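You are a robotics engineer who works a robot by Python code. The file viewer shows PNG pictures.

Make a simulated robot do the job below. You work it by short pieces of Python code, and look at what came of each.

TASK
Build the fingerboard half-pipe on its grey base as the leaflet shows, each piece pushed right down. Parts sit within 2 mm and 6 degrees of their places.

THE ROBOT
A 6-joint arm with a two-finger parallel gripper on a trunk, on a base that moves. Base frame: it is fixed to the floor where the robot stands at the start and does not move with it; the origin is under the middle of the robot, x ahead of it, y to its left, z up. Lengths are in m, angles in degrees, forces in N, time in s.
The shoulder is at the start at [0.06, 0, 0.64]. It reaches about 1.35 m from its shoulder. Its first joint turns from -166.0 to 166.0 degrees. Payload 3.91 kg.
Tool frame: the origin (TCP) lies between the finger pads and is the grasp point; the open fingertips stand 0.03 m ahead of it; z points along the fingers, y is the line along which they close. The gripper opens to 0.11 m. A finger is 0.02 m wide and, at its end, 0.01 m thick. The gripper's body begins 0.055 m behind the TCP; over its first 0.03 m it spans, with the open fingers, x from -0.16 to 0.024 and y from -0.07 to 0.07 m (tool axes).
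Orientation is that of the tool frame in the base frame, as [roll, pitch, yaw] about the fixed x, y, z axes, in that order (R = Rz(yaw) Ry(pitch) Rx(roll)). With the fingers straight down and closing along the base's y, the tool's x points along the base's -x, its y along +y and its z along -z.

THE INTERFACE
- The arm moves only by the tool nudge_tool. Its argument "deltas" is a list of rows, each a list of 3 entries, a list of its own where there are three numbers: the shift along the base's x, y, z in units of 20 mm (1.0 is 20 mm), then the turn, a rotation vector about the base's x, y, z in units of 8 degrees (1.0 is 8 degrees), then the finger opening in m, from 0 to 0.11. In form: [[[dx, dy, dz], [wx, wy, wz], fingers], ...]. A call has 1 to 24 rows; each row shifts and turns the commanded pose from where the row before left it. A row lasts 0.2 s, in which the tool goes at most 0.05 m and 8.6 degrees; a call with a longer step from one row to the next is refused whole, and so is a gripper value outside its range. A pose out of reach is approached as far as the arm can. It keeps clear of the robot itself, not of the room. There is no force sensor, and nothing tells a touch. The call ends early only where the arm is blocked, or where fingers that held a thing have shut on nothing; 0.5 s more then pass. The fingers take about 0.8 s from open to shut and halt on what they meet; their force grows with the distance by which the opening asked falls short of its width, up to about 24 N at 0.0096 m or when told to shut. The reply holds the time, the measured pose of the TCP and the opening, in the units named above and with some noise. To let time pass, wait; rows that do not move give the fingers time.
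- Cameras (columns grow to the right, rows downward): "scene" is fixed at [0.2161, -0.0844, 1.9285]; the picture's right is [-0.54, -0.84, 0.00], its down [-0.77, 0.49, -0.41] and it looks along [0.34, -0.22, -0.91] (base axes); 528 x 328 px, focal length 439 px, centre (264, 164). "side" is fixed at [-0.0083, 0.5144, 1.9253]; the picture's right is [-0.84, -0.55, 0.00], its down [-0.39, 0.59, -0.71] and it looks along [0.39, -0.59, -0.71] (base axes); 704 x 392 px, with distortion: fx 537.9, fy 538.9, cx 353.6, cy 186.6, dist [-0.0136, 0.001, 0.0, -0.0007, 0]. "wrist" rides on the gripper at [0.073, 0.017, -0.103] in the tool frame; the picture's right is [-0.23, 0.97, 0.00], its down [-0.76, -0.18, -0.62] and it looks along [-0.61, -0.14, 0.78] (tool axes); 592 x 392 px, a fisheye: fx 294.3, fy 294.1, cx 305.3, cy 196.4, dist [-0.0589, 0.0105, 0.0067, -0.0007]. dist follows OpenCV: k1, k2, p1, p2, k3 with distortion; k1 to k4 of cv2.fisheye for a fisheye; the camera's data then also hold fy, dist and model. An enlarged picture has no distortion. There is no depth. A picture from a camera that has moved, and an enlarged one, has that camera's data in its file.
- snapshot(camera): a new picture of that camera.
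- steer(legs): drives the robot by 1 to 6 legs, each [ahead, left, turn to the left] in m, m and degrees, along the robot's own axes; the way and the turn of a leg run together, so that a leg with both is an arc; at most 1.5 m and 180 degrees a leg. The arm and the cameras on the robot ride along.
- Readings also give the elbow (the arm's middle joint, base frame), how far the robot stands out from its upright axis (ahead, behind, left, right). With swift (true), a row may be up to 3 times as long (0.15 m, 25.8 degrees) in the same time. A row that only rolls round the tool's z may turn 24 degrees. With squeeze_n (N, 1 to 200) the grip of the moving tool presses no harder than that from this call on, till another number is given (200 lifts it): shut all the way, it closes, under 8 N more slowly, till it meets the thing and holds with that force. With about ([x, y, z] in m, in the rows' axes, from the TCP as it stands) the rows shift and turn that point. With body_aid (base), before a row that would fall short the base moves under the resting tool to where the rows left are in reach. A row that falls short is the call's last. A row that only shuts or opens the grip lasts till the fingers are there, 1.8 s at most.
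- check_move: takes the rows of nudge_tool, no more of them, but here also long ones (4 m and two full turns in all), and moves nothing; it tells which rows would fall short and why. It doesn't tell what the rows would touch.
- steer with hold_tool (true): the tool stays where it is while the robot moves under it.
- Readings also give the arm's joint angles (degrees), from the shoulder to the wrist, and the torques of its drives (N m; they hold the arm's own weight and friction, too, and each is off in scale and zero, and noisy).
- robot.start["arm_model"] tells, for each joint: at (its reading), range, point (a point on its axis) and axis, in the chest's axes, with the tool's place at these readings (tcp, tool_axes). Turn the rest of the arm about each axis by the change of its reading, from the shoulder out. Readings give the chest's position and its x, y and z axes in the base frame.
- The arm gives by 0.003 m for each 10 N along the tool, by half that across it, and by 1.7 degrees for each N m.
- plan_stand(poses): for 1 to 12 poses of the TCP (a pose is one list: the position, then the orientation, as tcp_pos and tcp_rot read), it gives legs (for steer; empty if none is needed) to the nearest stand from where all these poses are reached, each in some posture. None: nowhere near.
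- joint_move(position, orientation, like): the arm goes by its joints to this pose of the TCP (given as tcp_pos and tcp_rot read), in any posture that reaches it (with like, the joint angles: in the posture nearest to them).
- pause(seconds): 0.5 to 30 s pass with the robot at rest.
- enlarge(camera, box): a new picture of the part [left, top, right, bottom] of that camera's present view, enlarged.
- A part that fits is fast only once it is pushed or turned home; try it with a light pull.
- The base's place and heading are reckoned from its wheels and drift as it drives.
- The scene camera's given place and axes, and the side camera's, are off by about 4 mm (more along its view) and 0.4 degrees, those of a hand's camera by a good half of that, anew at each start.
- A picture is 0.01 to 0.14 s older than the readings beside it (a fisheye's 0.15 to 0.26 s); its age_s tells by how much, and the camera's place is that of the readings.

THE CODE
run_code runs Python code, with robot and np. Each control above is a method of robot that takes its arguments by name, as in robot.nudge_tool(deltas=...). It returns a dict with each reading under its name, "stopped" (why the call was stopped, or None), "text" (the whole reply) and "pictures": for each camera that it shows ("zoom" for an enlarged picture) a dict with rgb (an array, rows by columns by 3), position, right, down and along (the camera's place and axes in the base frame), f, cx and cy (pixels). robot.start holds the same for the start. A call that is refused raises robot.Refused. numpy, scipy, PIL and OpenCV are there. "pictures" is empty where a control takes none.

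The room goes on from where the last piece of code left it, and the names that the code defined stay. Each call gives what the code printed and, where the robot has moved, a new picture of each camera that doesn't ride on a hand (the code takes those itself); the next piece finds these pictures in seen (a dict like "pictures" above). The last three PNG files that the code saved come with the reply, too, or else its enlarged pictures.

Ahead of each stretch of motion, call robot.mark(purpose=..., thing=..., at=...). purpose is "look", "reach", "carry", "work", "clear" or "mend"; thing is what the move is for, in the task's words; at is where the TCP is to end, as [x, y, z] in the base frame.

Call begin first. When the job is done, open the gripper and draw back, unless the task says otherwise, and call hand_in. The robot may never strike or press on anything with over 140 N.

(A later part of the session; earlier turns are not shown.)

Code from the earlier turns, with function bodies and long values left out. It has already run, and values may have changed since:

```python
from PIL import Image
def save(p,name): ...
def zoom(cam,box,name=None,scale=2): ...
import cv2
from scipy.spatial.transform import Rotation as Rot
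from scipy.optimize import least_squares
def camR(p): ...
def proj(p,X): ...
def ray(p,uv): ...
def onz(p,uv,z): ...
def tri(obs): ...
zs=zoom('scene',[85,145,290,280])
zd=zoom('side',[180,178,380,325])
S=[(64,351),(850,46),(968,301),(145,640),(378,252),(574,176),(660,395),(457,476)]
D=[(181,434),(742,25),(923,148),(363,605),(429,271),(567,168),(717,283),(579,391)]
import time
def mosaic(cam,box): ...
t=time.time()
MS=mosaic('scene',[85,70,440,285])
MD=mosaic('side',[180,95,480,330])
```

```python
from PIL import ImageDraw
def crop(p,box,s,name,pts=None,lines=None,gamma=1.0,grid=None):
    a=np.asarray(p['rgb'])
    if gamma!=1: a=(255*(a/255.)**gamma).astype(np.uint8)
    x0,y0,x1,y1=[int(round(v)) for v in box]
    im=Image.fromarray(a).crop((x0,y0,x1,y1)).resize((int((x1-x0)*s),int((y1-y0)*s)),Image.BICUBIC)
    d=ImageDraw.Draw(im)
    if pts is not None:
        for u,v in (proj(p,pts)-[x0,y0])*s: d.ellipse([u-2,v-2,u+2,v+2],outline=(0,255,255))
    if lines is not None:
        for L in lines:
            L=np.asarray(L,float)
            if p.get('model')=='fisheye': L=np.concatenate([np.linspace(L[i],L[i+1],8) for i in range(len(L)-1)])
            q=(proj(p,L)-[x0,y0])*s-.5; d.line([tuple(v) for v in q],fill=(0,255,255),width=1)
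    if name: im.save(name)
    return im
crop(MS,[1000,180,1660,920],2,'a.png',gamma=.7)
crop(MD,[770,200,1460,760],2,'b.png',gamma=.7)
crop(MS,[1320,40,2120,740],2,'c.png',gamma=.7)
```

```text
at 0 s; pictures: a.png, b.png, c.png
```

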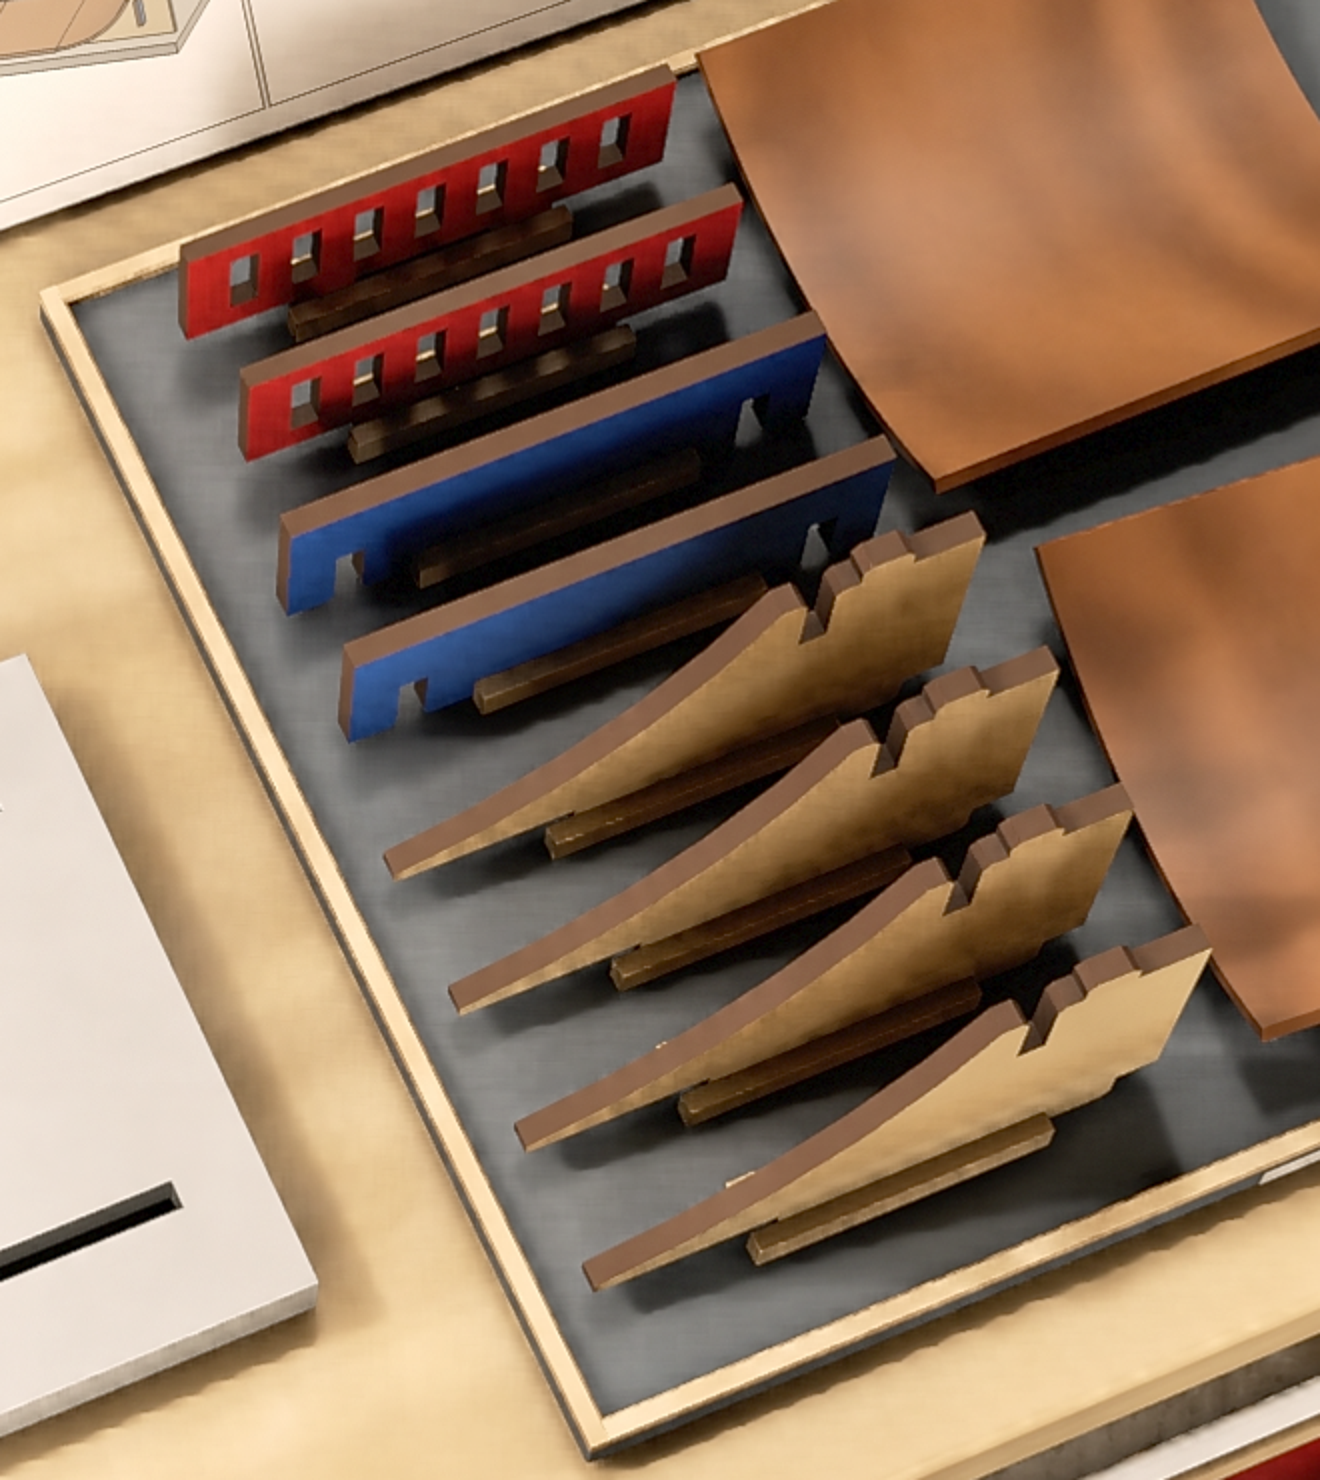

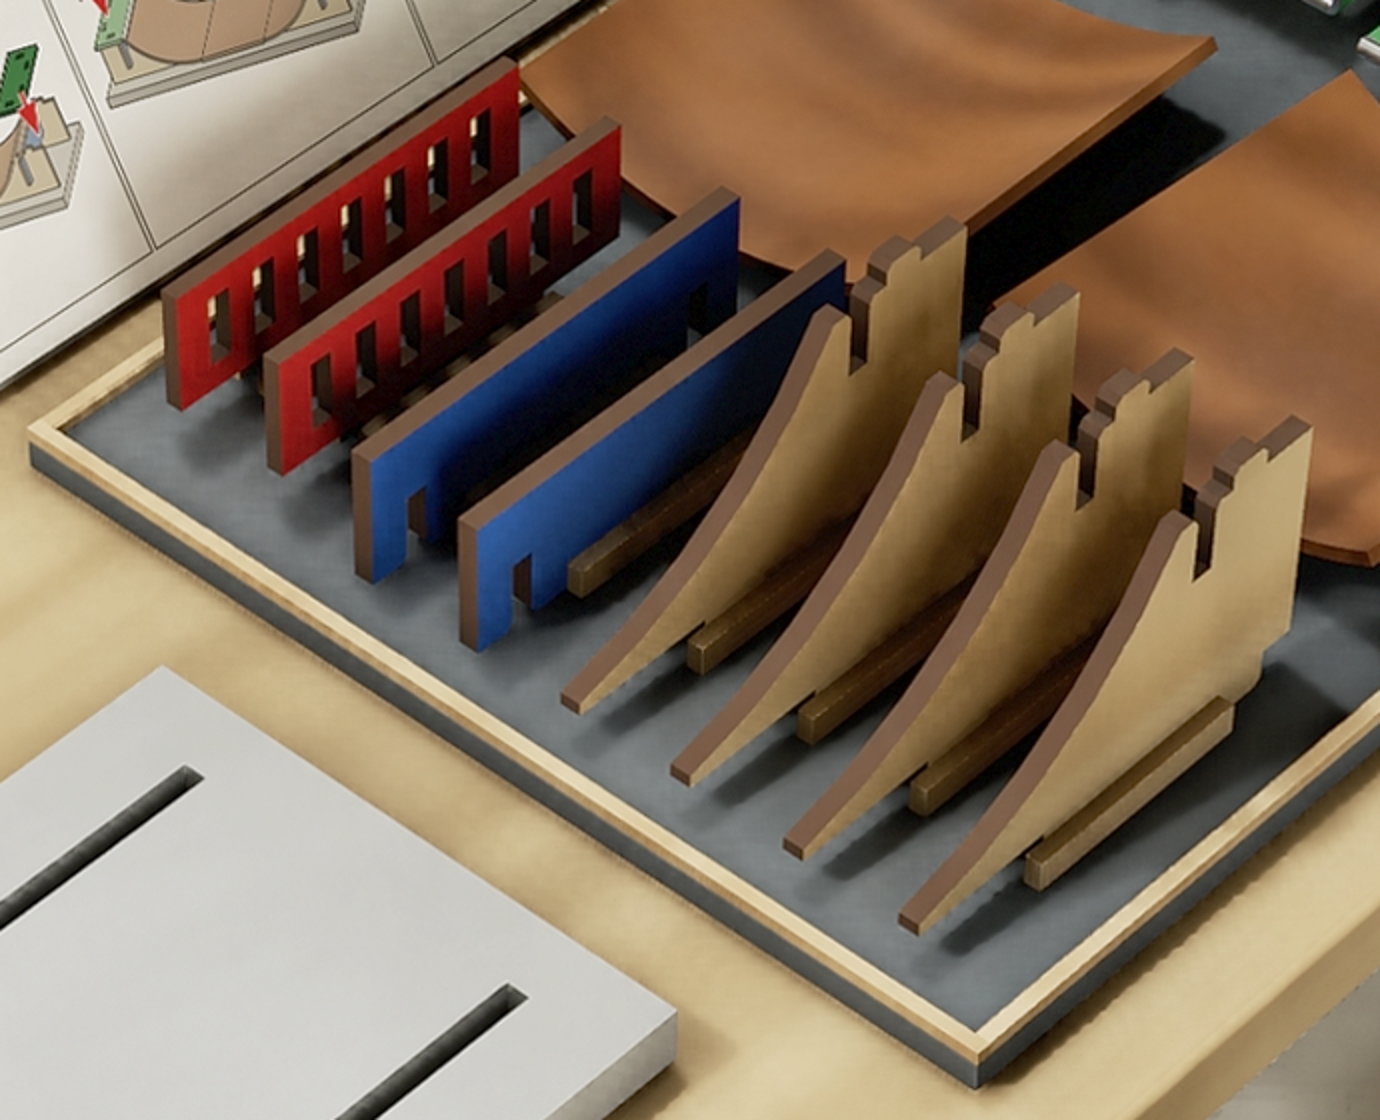

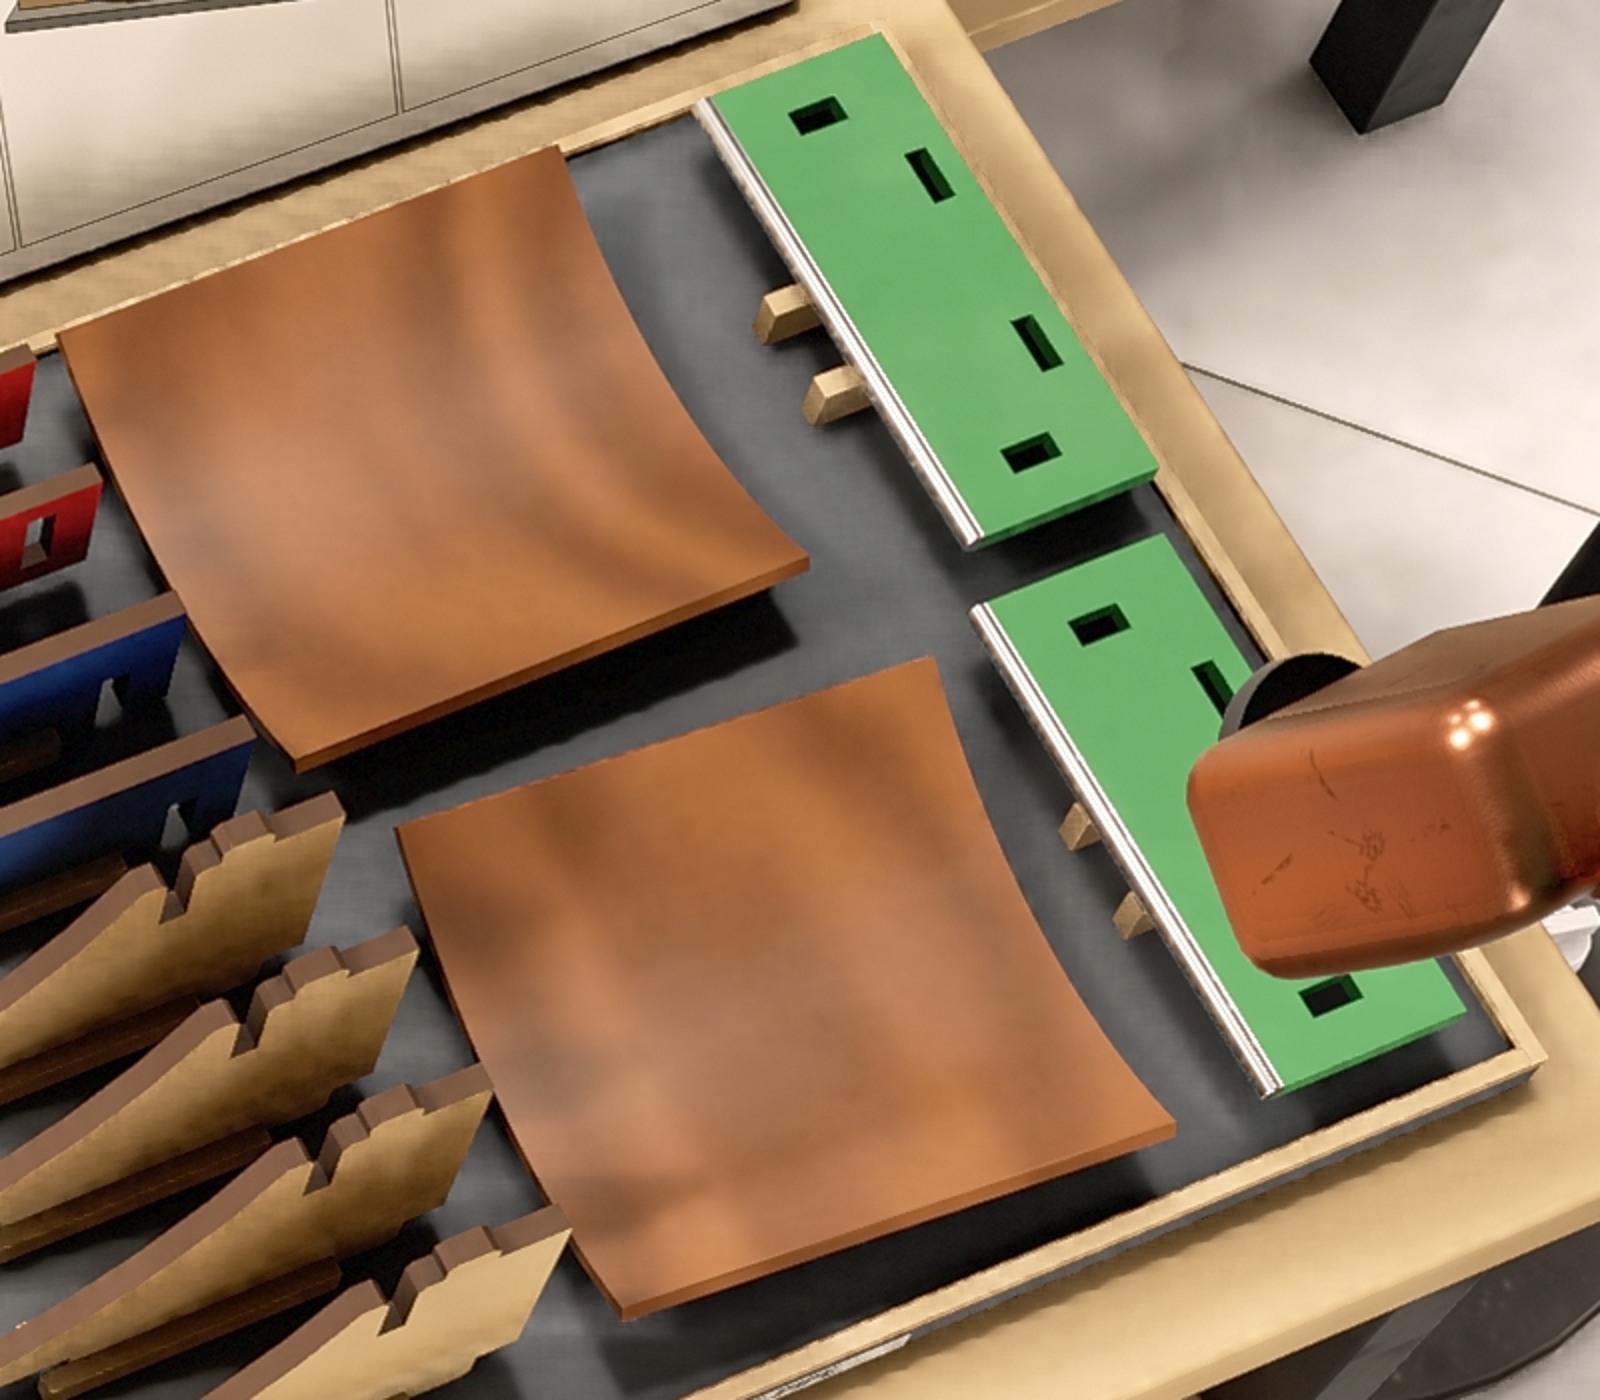

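```python
crop(MD,[1010,30,1790,530],2,'a.png',gamma=.6)
z=zoom('side',[290,20,407,85],'b.png',2)
z=zoom('side',[255,50,372,115],'c.png',2)
```

```text
at 0 s; pictures: a.png, b.png, c.png
```

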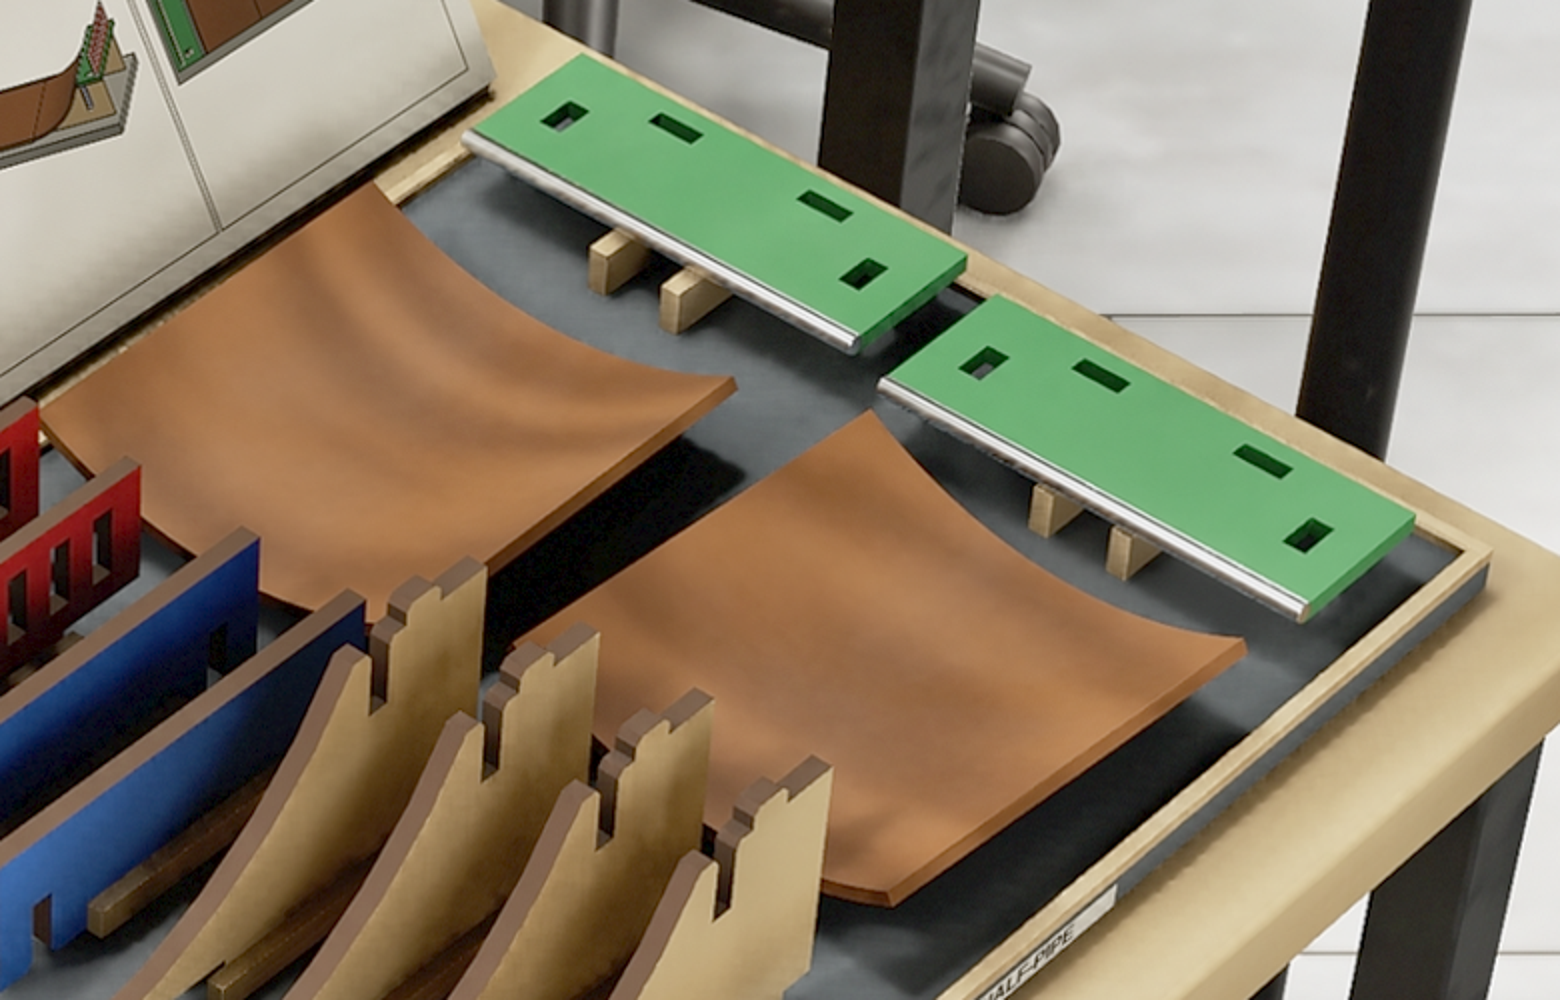

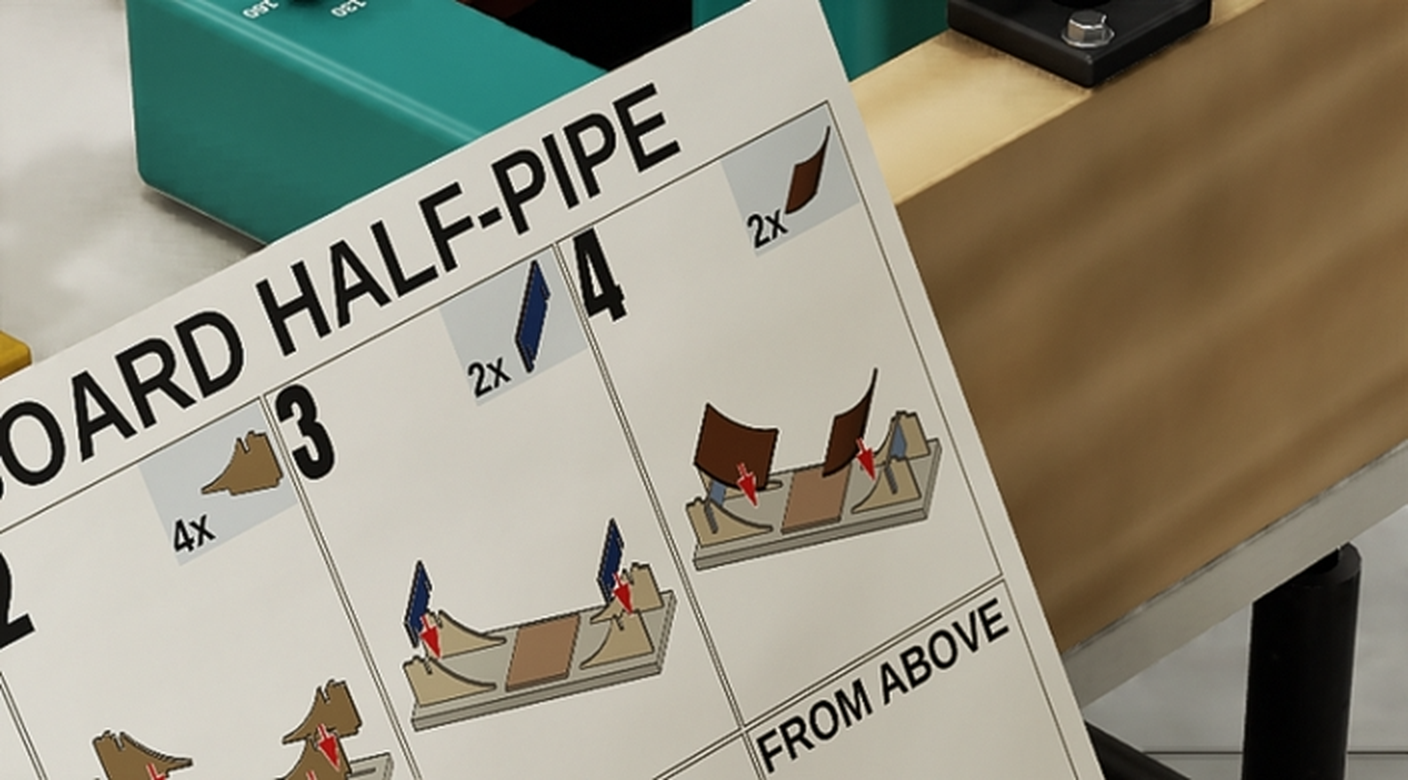

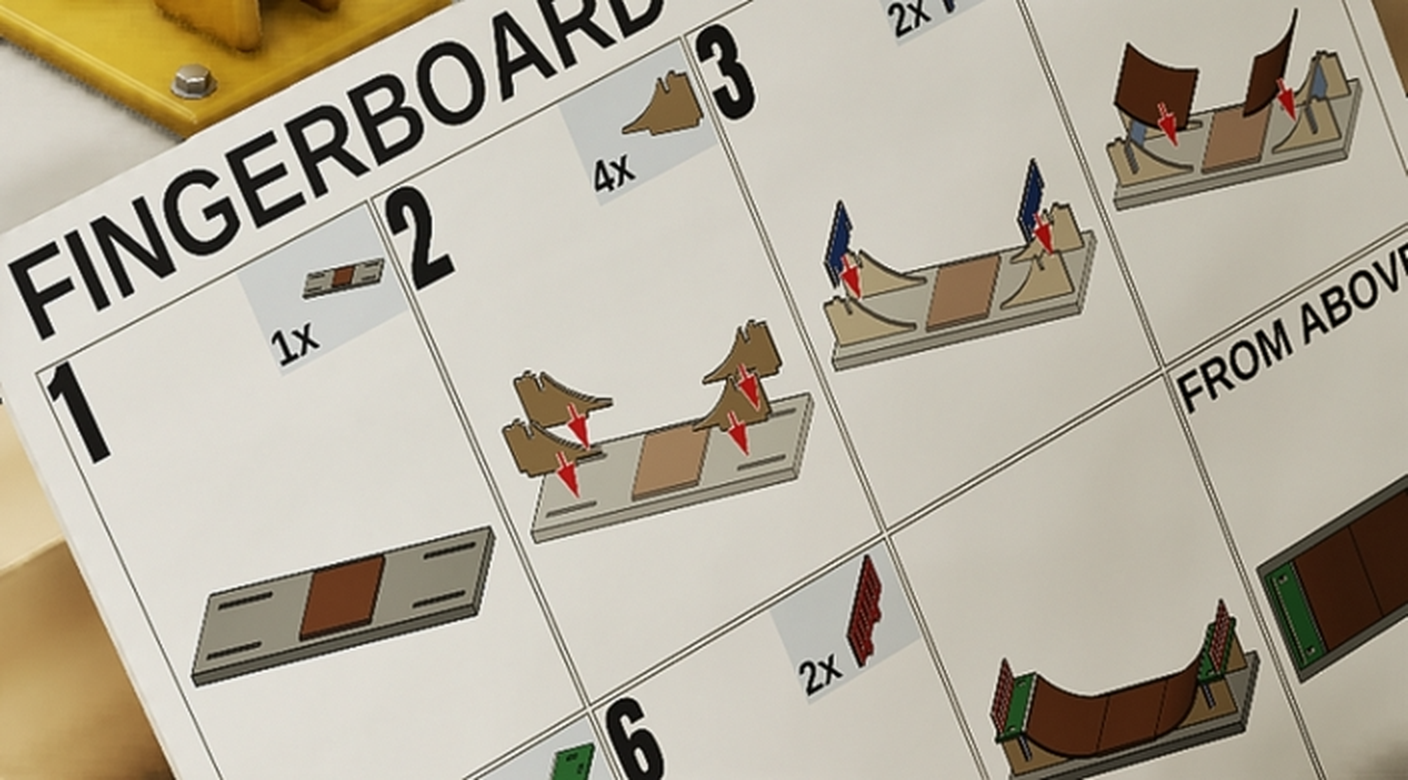

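```python
A=lambda u,v:np.array([1000+u/2,180+v/2]);B=lambda u,v:np.array([770+u/2,200+v/2])
C=lambda u,v:np.array([1320+u/2,40+v/2]);E=lambda u,v:np.array([1010+u/2,30+v/2])
P={'trayFL':(A(40,292),B(28,428)),'trayNL':(A(592,1447),B(977,1053)),'trayNR':(C(1546,1058),E(1492,553)),
'rail1TL':(A(187,262),B(177,298)),'rail1TR':(A(676,81),B(518,67)),'rail1BL':(A(189,339),B(182,411)),
'rail2TL':(A(247,385),B(279,364)),'rail2TR':(A(742,202),B(620,126)),'rail2BL':(A(248,461),B(282,476)),
'br1TL':(A(289,534),B(371,462)),'br1TR':(A(826,333),B(740,197)),'br1BL':(A(288,616),B(373,584)),
'br2TL':(A(353,662),B(477,530)),'br2TR':(A(895,458),B(846,260)),'br2BL':(A(350,742),B(477,652)),
'rib1TR':(A(986,536),B(967,227)),'rib1tip':(A(396,882),B(580,715)),
'rib2TR':(A(1059,670),B(1079,293)),'rib2tip':(A(461,1015),B(690,787)),
'rib3TR':(A(1134,808),B(1194,359)),'rib3tip':(A(527,1152),B(802,861)),
'rib4TR':(A(1212,949),B(1312,428)),'rib4tip':(A(596,1292),B(917,936)),'rib4BR':(A(1158,1059),B(1287,630)),
'baseFR':(A(24,654),B(162,665)),'baseNR':(A(318,1280),B(677,1011)),
'sh1FL':(C(57,333),E(38,405)),'sh1FR':(C(558,144),E(371,181)),'sh1NR':(C(808,557),E(734,377)),
'sh2FL':(C(397,827),E(513,641)),'sh2FR':(C(934,657),E(871,409)),'sh2NR':(C(1175,1122),E(1243,638)),'sh2NL':(C(624,1309),E(889,893)),
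'dk1FR':(C(879,32),E(583,54)),'dk1NR':(C(1157,467),E(966,255)),'dk2FR':(C(1163,533),E(998,293)),'dk2NR':(C(1466,1010),E(1416,514))}
# base far corners
def z2m(z,M,uv):
    o,d=ray(z,uv);return proj(M,o+d)[0]
for n,i in (('baseFL',0),('baseNL',3),('midFL',4),('midFR',5),('midNR',6),('midNL',7)):
    P[n]=(z2m(zs,MS,np.array(S[i])/2),z2m(zd,MD,np.array(D[i])/1.6))
for k,(a,b) in P.items():
    X,e=tri([(MS,a),(MD,b)]);print(k,X,round(e[0]*1000,2))
```

```text
trayFL [ 0.731  -0.386   0.8667] 1.09
trayNL [ 0.4353 -0.3366  0.8656] 1.39
trayNR [ 0.3714 -0.7232  0.8618] 1.8
rail1TL [ 0.6984 -0.4051  0.9103] 1.33
rail1TR [ 0.6795 -0.5242  0.9078] 1.19
rail1BL [ 0.6995 -0.4065  0.8723] 1.12
rail2TL [ 0.6654 -0.3998  0.9096] 1.59
rail2TR [ 0.6456 -0.5183  0.9084] 1.12
rail2BL [ 0.666  -0.4007  0.8723] 1.11
br1TL [ 0.6326 -0.3895  0.9027] 1.72
br1TR [ 0.6102 -0.517   0.903 ] 1.36
br1BL [ 0.6323 -0.3897  0.863 ] 1.1
br2TL [ 0.5996 -0.3845  0.9019] 1.78
br2TR [ 0.5769 -0.5118  0.9023] 1.4
br2BL [ 0.599  -0.3843  0.8625] 1.07
rib1TR [ 0.5394 -0.5026  0.9369] 1.32
rib1tip [ 0.562  -0.3714  0.8727] 1.17
rib2TR [ 0.5061 -0.4971  0.9364] 1.4
rib2tip [ 0.5287 -0.3661  0.8721] 1.24
rib3TR [ 0.4724 -0.4912  0.9368] 1.42
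rib3tip [ 0.4953 -0.3605  0.8716] 1.24
rib4TR [ 0.4389 -0.4859  0.9362] 1.45
rib4tip [ 0.4617 -0.3552  0.8712] 1.15
rib4BR [ 0.4397 -0.4869  0.871 ] 1.31
baseFR [ 0.6525 -0.3325  0.8722] 1.08
baseNR [ 0.4956 -0.3077  0.8699] 1.55
sh1FL [ 0.6888 -0.5382  0.8948] 1.29
sh1FR [ 0.6706 -0.6697  0.8887] 1.31
sh1NR [ 0.5512 -0.6497  0.8891] 1.65
sh2FL [ 0.5461 -0.5301  0.8905] 1.58
sh2FR [ 0.5159 -0.6575  0.889 ] 1.54
sh2NR [ 0.3992 -0.6296  0.8888] 1.7
sh2NL [ 0.429  -0.5034  0.8883] 1.65
dk1FR [ 0.6574 -0.7581  0.8809] 1.89
dk1NR [ 0.5294 -0.7365  0.8807] 1.59
dk2FR [ 0.5149 -0.7261  0.8812] 1.76
dk2NR [ 0.3869 -0.705   0.8803] 1.74
baseFL [0.7256 0.1012 0.8694] 0.59
baseNL [0.5675 0.127  0.8696] 1.09
midFL [ 0.6839 -0.0602  0.875 ] 0.83
midFR [ 0.6653 -0.1674  0.8772] 0.67
midNR [ 0.5369 -0.1462  0.8745] 1.28
midNL [ 0.5551 -0.0395  0.8763] 1.16
at 0 s; pictures: none, as the robot has not moved
```

```python
def adj(p,d):
    # correction d: translation (base) and rotation vector (base) of a fixed camera
    q=dict(p);R=Rot.from_rotvec(d[3:]).as_matrix();Rc=camR(p)@R.T
    q['position']=np.asarray(p['position'],float)+d[:3];q['right'],q['down'],q['along']=Rc;return q
keys=[k for k in P if k not in('sh1FL',)]
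X0=np.array([tri([(MS,P[k][0]),(MD,P[k][1])])[0] for k in keys])
oa=np.array([P[k][0] for k in keys]);ob=np.array([P[k][1] for k in keys])
groups=[['trayFL','trayNL','trayNR'],['baseFR','baseNR','baseFL','baseNL'],['rib1TR','rib2TR','rib3TR','rib4TR'],['dk1FR','dk1NR','dk2FR','dk2NR'],['midFL','midFR','midNR','midNL'],['rib1tip','rib2tip','rib3tip','rib4tip','rib4BR']]
def res(x):
    a=adj(MS,x[:6]);b=adj(MD,x[6:12]);X=x[12:].reshape(-1,3)
    r=[(proj(a,X)-oa).ravel()/.7,(proj(b,X)-ob).ravel()/.7,x[:3]/.004,x[3:6]/.005,x[6:9]/.004,x[9:12]/.005]
    for g in groups:
        z=X[[keys.index(k) for k in g],2];r.append((z-z.mean())/.0001)
    return np.concatenate(r)
s=least_squares(res,np.r_[np.zeros(12),X0.ravel()],loss='soft_l1');print(s.x[:12],np.std(s.fun))
dS,dD=s.x[:6],s.x[6:12];XP=dict(zip(keys,s.x[12:].reshape(-1,3)))
for k in XP:print(k,XP[k])
def ortho(p,O,U,V,ur,vr,res_=0.1,grid=10,gamma=.7):
    us=np.arange(ur[0],ur[1],res_)+res_/2;vs=np.arange(vr[1],vr[0],-res_)-res_/2
    uu,vv=np.meshgrid(us,vs);X=O+uu.reshape(-1,1)*U/1000+vv.reshape(-1,1)*V/1000
    q=(proj(p,X)-.5).astype(np.float32).reshape(len(vs),len(us),2)
    im=cv2.remap(p['rgb'],q[...,0],q[...,1],cv2.INTER_CUBIC)
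    im=Image.fromarray((255*(im/255.)**gamma).astype(np.uint8));d=ImageDraw.Draw(im,'RGBA')
    if grid:
        for u in np.arange(np.ceil(ur[0]/grid)*grid,ur[1],grid):
            x=(u-ur[0])/res_;d.line([x,0,x,im.height],fill=(0,255,255,70));d.text((x+2,2),'%g'%u,fill=(255,0,255))
        for v in np.arange(np.ceil(vr[0]/grid)*grid,vr[1],grid):
            y=(vr[1]-v)/res_;d.line([0,y,im.width,y],fill=(0,255,255,70));d.text((2,y+2),'%g'%v,fill=(255,0,255))
    return im
def vstack(ims,name=None):
    o=Image.new('RGB',(max(i.width for i in ims),sum(i.height for i in ims)));y=0
    for i in ims:o.paste(i,(0,y));y+=i.height
    if name:o.save(name)
    return o
def hstack(ims,name=None):
    o=Image.new('RGB',(sum(i.width for i in ims),max(i.height for i in ims)));y=0
    for i in ims:o.paste(i,(y,0));y+=i.width
    if name:o.save(name)
    return o
unit=lambda v:np.asarray(v,float)/np.linalg.norm(v)
Z=np.array([0,0,1.])
a=adj(MS,dS);b=adj(MD,dD)
U=XP['rib4tip']-XP['rib4BR'];U[2]=0;U=unit(U)
ortho(b,XP['rib4BR'],U,Z,(-10,145),(-20,80),.11).save('a.png');ortho(a,XP['rib4BR'],U,Z,(-10,145),(-20,80),.11).save('b.png')
bc=np.mean([XP[k] for k in groups[1]],0);BU=unit(XP['baseFL']+XP['baseNL']-XP['baseFR']-XP['baseNR']);BU[2]=0;BV=np.cross(Z,BU);print(bc,BU,np.degrees(np.arctan2(BU[1],BU[0])))
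hstack([ortho(a,bc,BU,BV,(-225,-110),(-85,85),.15,gamma=1),ortho(a,bc,BU,BV,(110,225),(-85,85),.15,gamma=1)],'c.png')
```

```text
[-0.0019 -0.0006  0.0011  0.     -0.0015  0.0006  0.0019  0.0006 -0.0011 -0.0012  0.0002  0.0013] 0.4843758212978761
trayFL [ 0.7338 -0.3871  0.8648]
trayNL [ 0.4369 -0.3373  0.8648]
trayNR [ 0.3726 -0.7218  0.8648]
rail1TL [ 0.7011 -0.4063  0.9086]
rail1TR [ 0.6822 -0.5257  0.9061]
rail1BL [ 0.7021 -0.4076  0.8707]
rail2TL [ 0.668  -0.4008  0.9079]
rail2TR [ 0.6481 -0.5197  0.9069]
rail2BL [ 0.6684 -0.4017  0.8709]
br1TL [ 0.6351 -0.3905  0.9011]
br1TR [ 0.6125 -0.5182  0.9018]
br1BL [ 0.6345 -0.3905  0.8618]
br2TL [ 0.6019 -0.3854  0.9005]
br2TR [ 0.579  -0.5129  0.9013]
br2BL [ 0.601  -0.3851  0.8615]
rib1TR [ 0.5414 -0.5037  0.936 ]
rib1tip [ 0.5641 -0.3724  0.8712]
rib2TR [ 0.5079 -0.4979  0.936 ]
rib2tip [ 0.5305 -0.3668  0.8712]
rib3TR [ 0.4743 -0.4922  0.936 ]
rib3tip [ 0.4968 -0.361   0.8712]
rib4TR [ 0.4405 -0.4865  0.936 ]
rib4tip [ 0.4631 -0.3555  0.8712]
rib4BR [ 0.4412 -0.4872  0.8712]
baseFR [ 0.6553 -0.3338  0.8696]
baseNR [ 0.4971 -0.3081  0.8696]
sh1FR [ 0.6734 -0.6716  0.8871]
sh1NR [ 0.5534 -0.6509  0.8884]
sh2FL [ 0.5481 -0.5311  0.8897]
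sh2FR [ 0.5179 -0.6585  0.8886]
sh2NR [ 0.4008 -0.63    0.8892]
sh2NL [ 0.4306 -0.504   0.8883]
dk1FR [ 0.6597 -0.7592  0.8806]
dk1NR [ 0.5313 -0.7374  0.8806]
dk2FR [ 0.5171 -0.7275  0.8806]
dk2NR [ 0.3886 -0.7056  0.8806]
baseFL [0.7266 0.1016 0.8696]
baseNL [0.5683 0.1272 0.8696]
midFL [ 0.6852 -0.06    0.875 ]
midFR [ 0.6677 -0.168   0.875 ]
midNR [ 0.5379 -0.1461  0.875 ]
midNL [ 0.5567 -0.0397  0.875 ]
[ 0.6118 -0.1033  0.8696] [0.1616 0.9869 0.    ] 80.70121738251869
at 0 s; pictures: a.png, b.png, c.png
```

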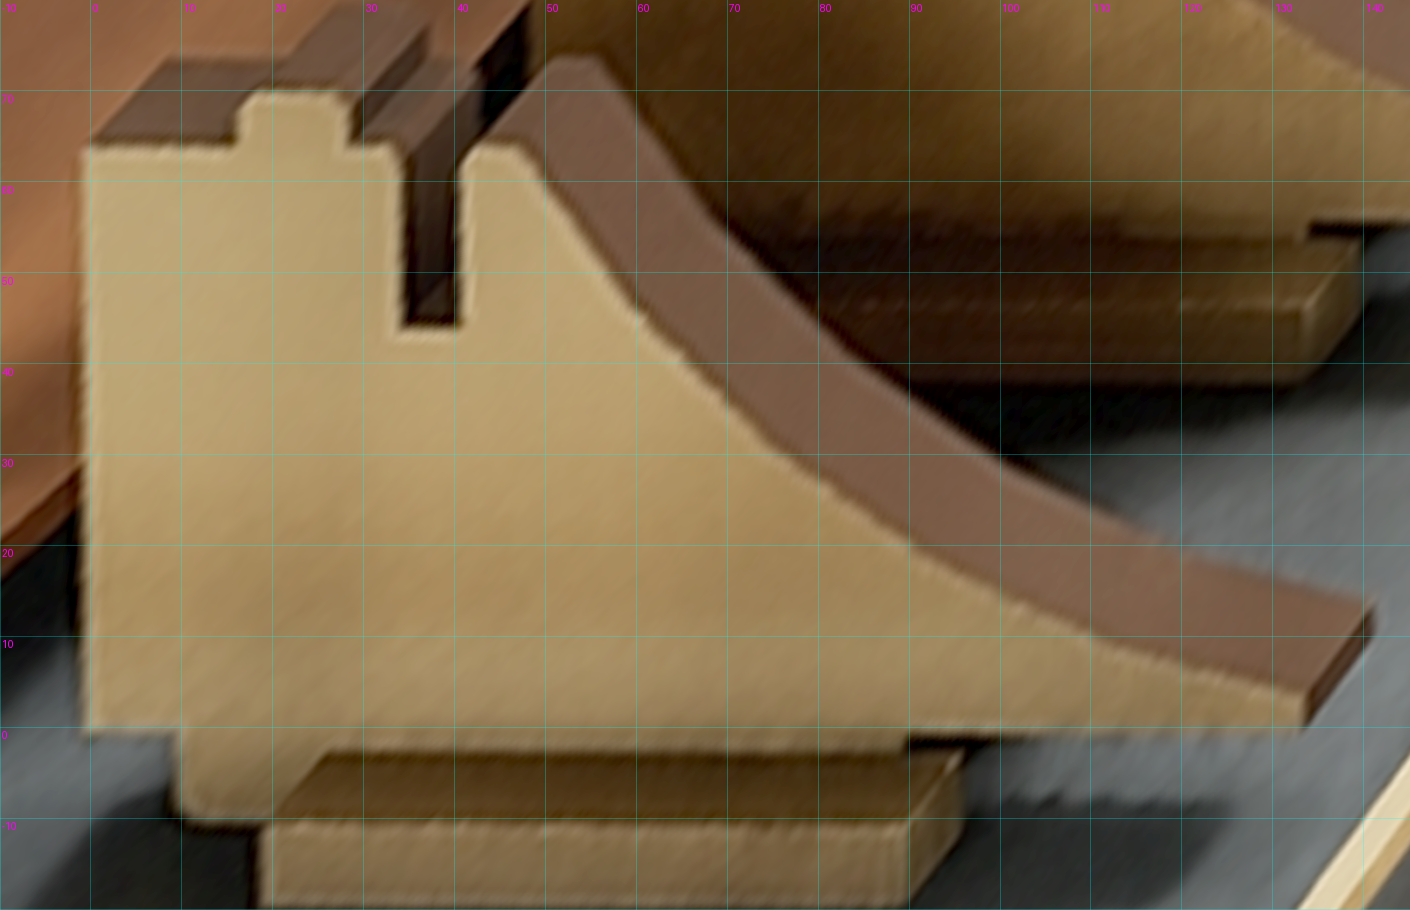

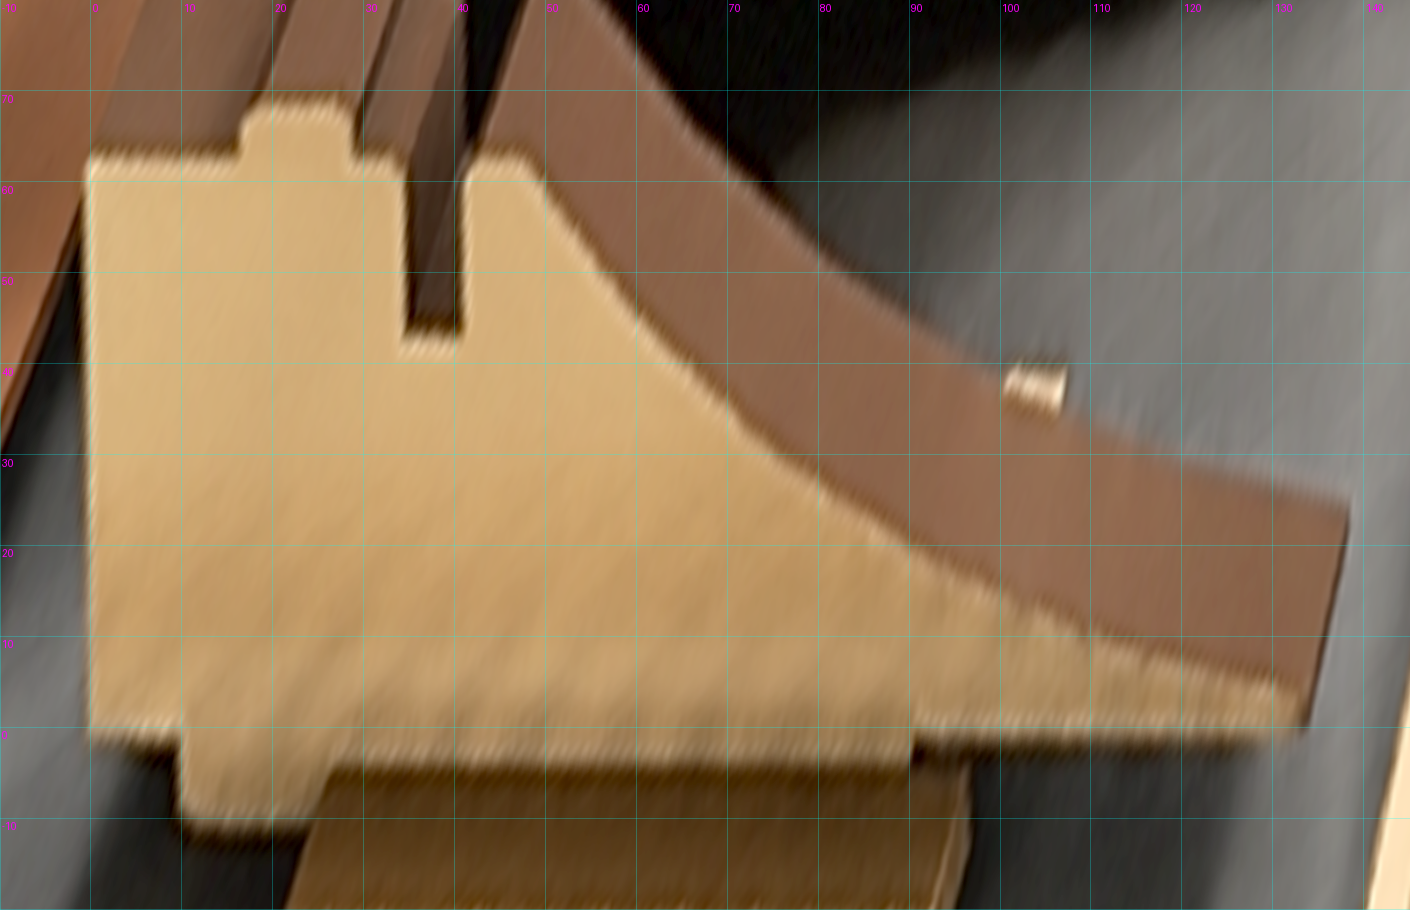

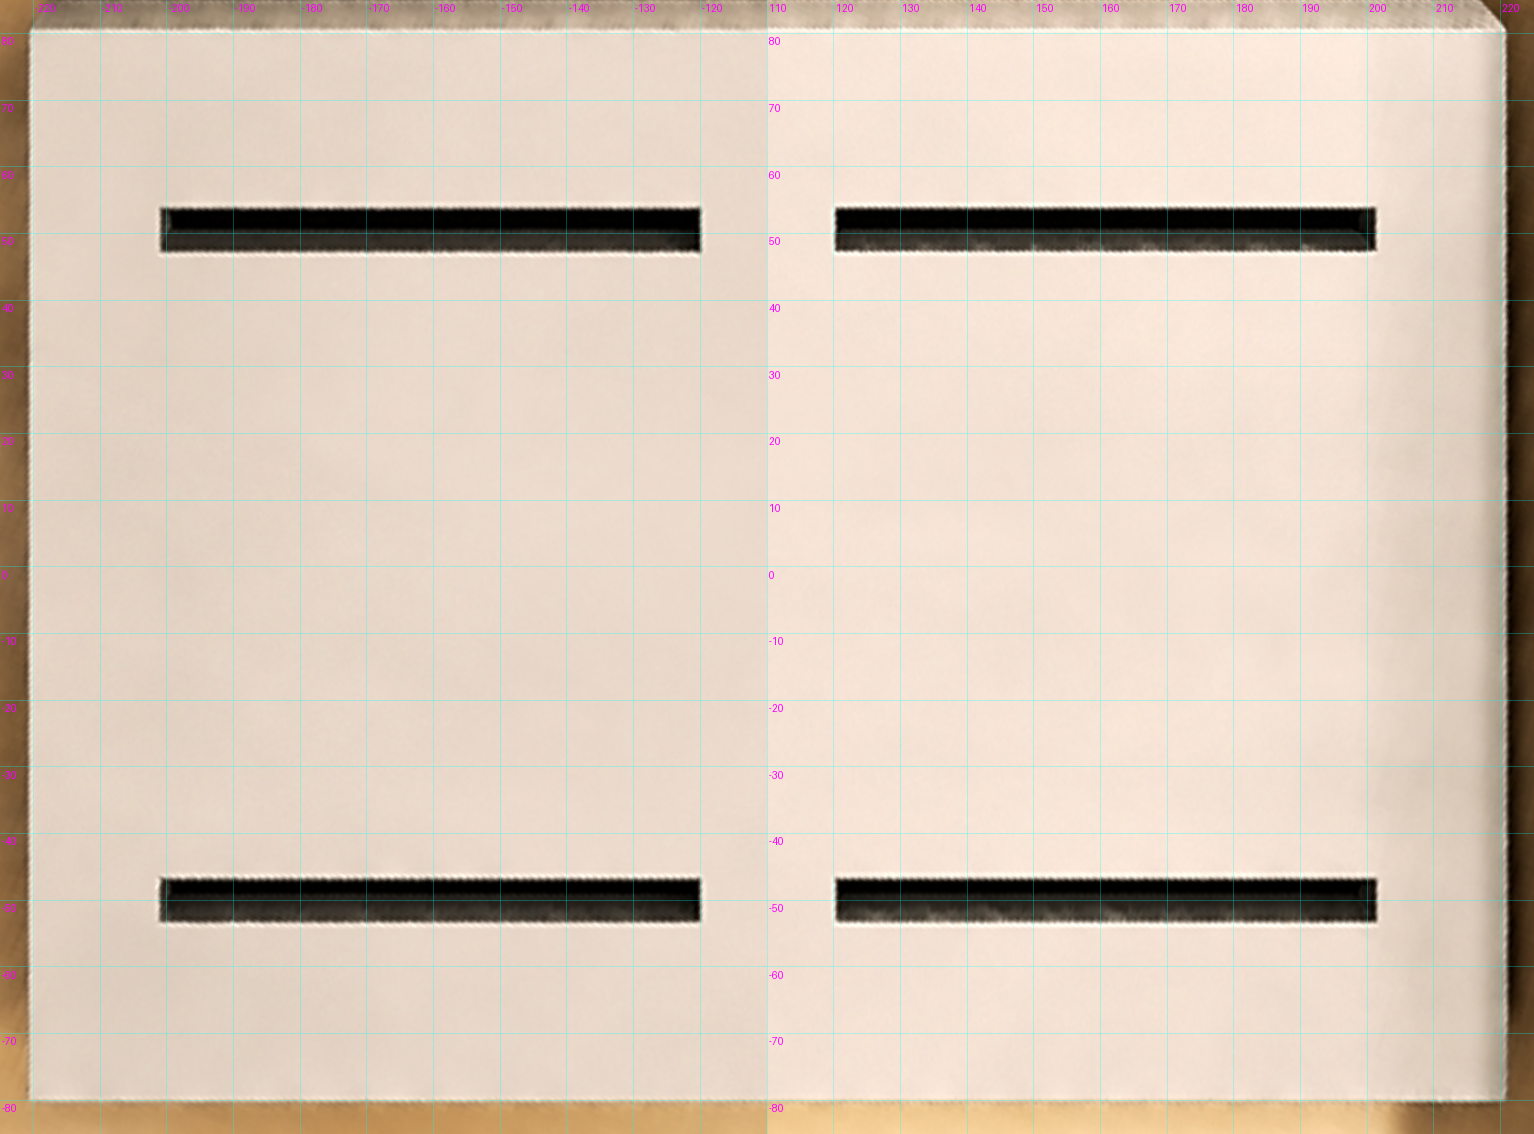

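```python
TU=unit(np.r_[(XP['trayNL']-XP['trayNR'])[:2],0]);TV=np.cross(Z,TU);print(np.degrees(np.arctan2(TU[1],TU[0])))
o=(XP['br2TL']+XP['br2TR'])/2;o2=(XP['rail1TL']+XP['rail1TR'])/2
vstack([ortho(b,o,TU,Z,(-75,75),(-50,12),.11,gamma=.45),ortho(b,o2,TU,Z,(-75,75),(-58,12),.11,gamma=.45)],'a.png')
vstack([ortho(a,o2,TU,Z,(-75,75),(-58,12),.11,gamma=.45),ortho(a,(XP['dk1FR']+XP['dk1NR'])/2,TV,TU,(-75,75),(-8,58),.11)],'b.png')
o3=(XP['sh2FR']+XP['sh2NR'])/2;SU=unit(np.r_[(XP['sh2FR']-XP['sh2NR'])[:2],0])
o4=(XP['sh2FL']+XP['sh2NL'])/2
vstack([ortho(b,o3,SU,Z,(-75,75),(-35,10),.11,gamma=.5),ortho(b,o4,SU,Z,(-75,75),(-35,10),.11,gamma=.4),ortho(a,o4,SU,Z,(-75,75),(-35,10),.11,gamma=.4)],'c.png')
```

```text
80.5090579644454
at 0 s; pictures: a.png, b.png, c.png
```

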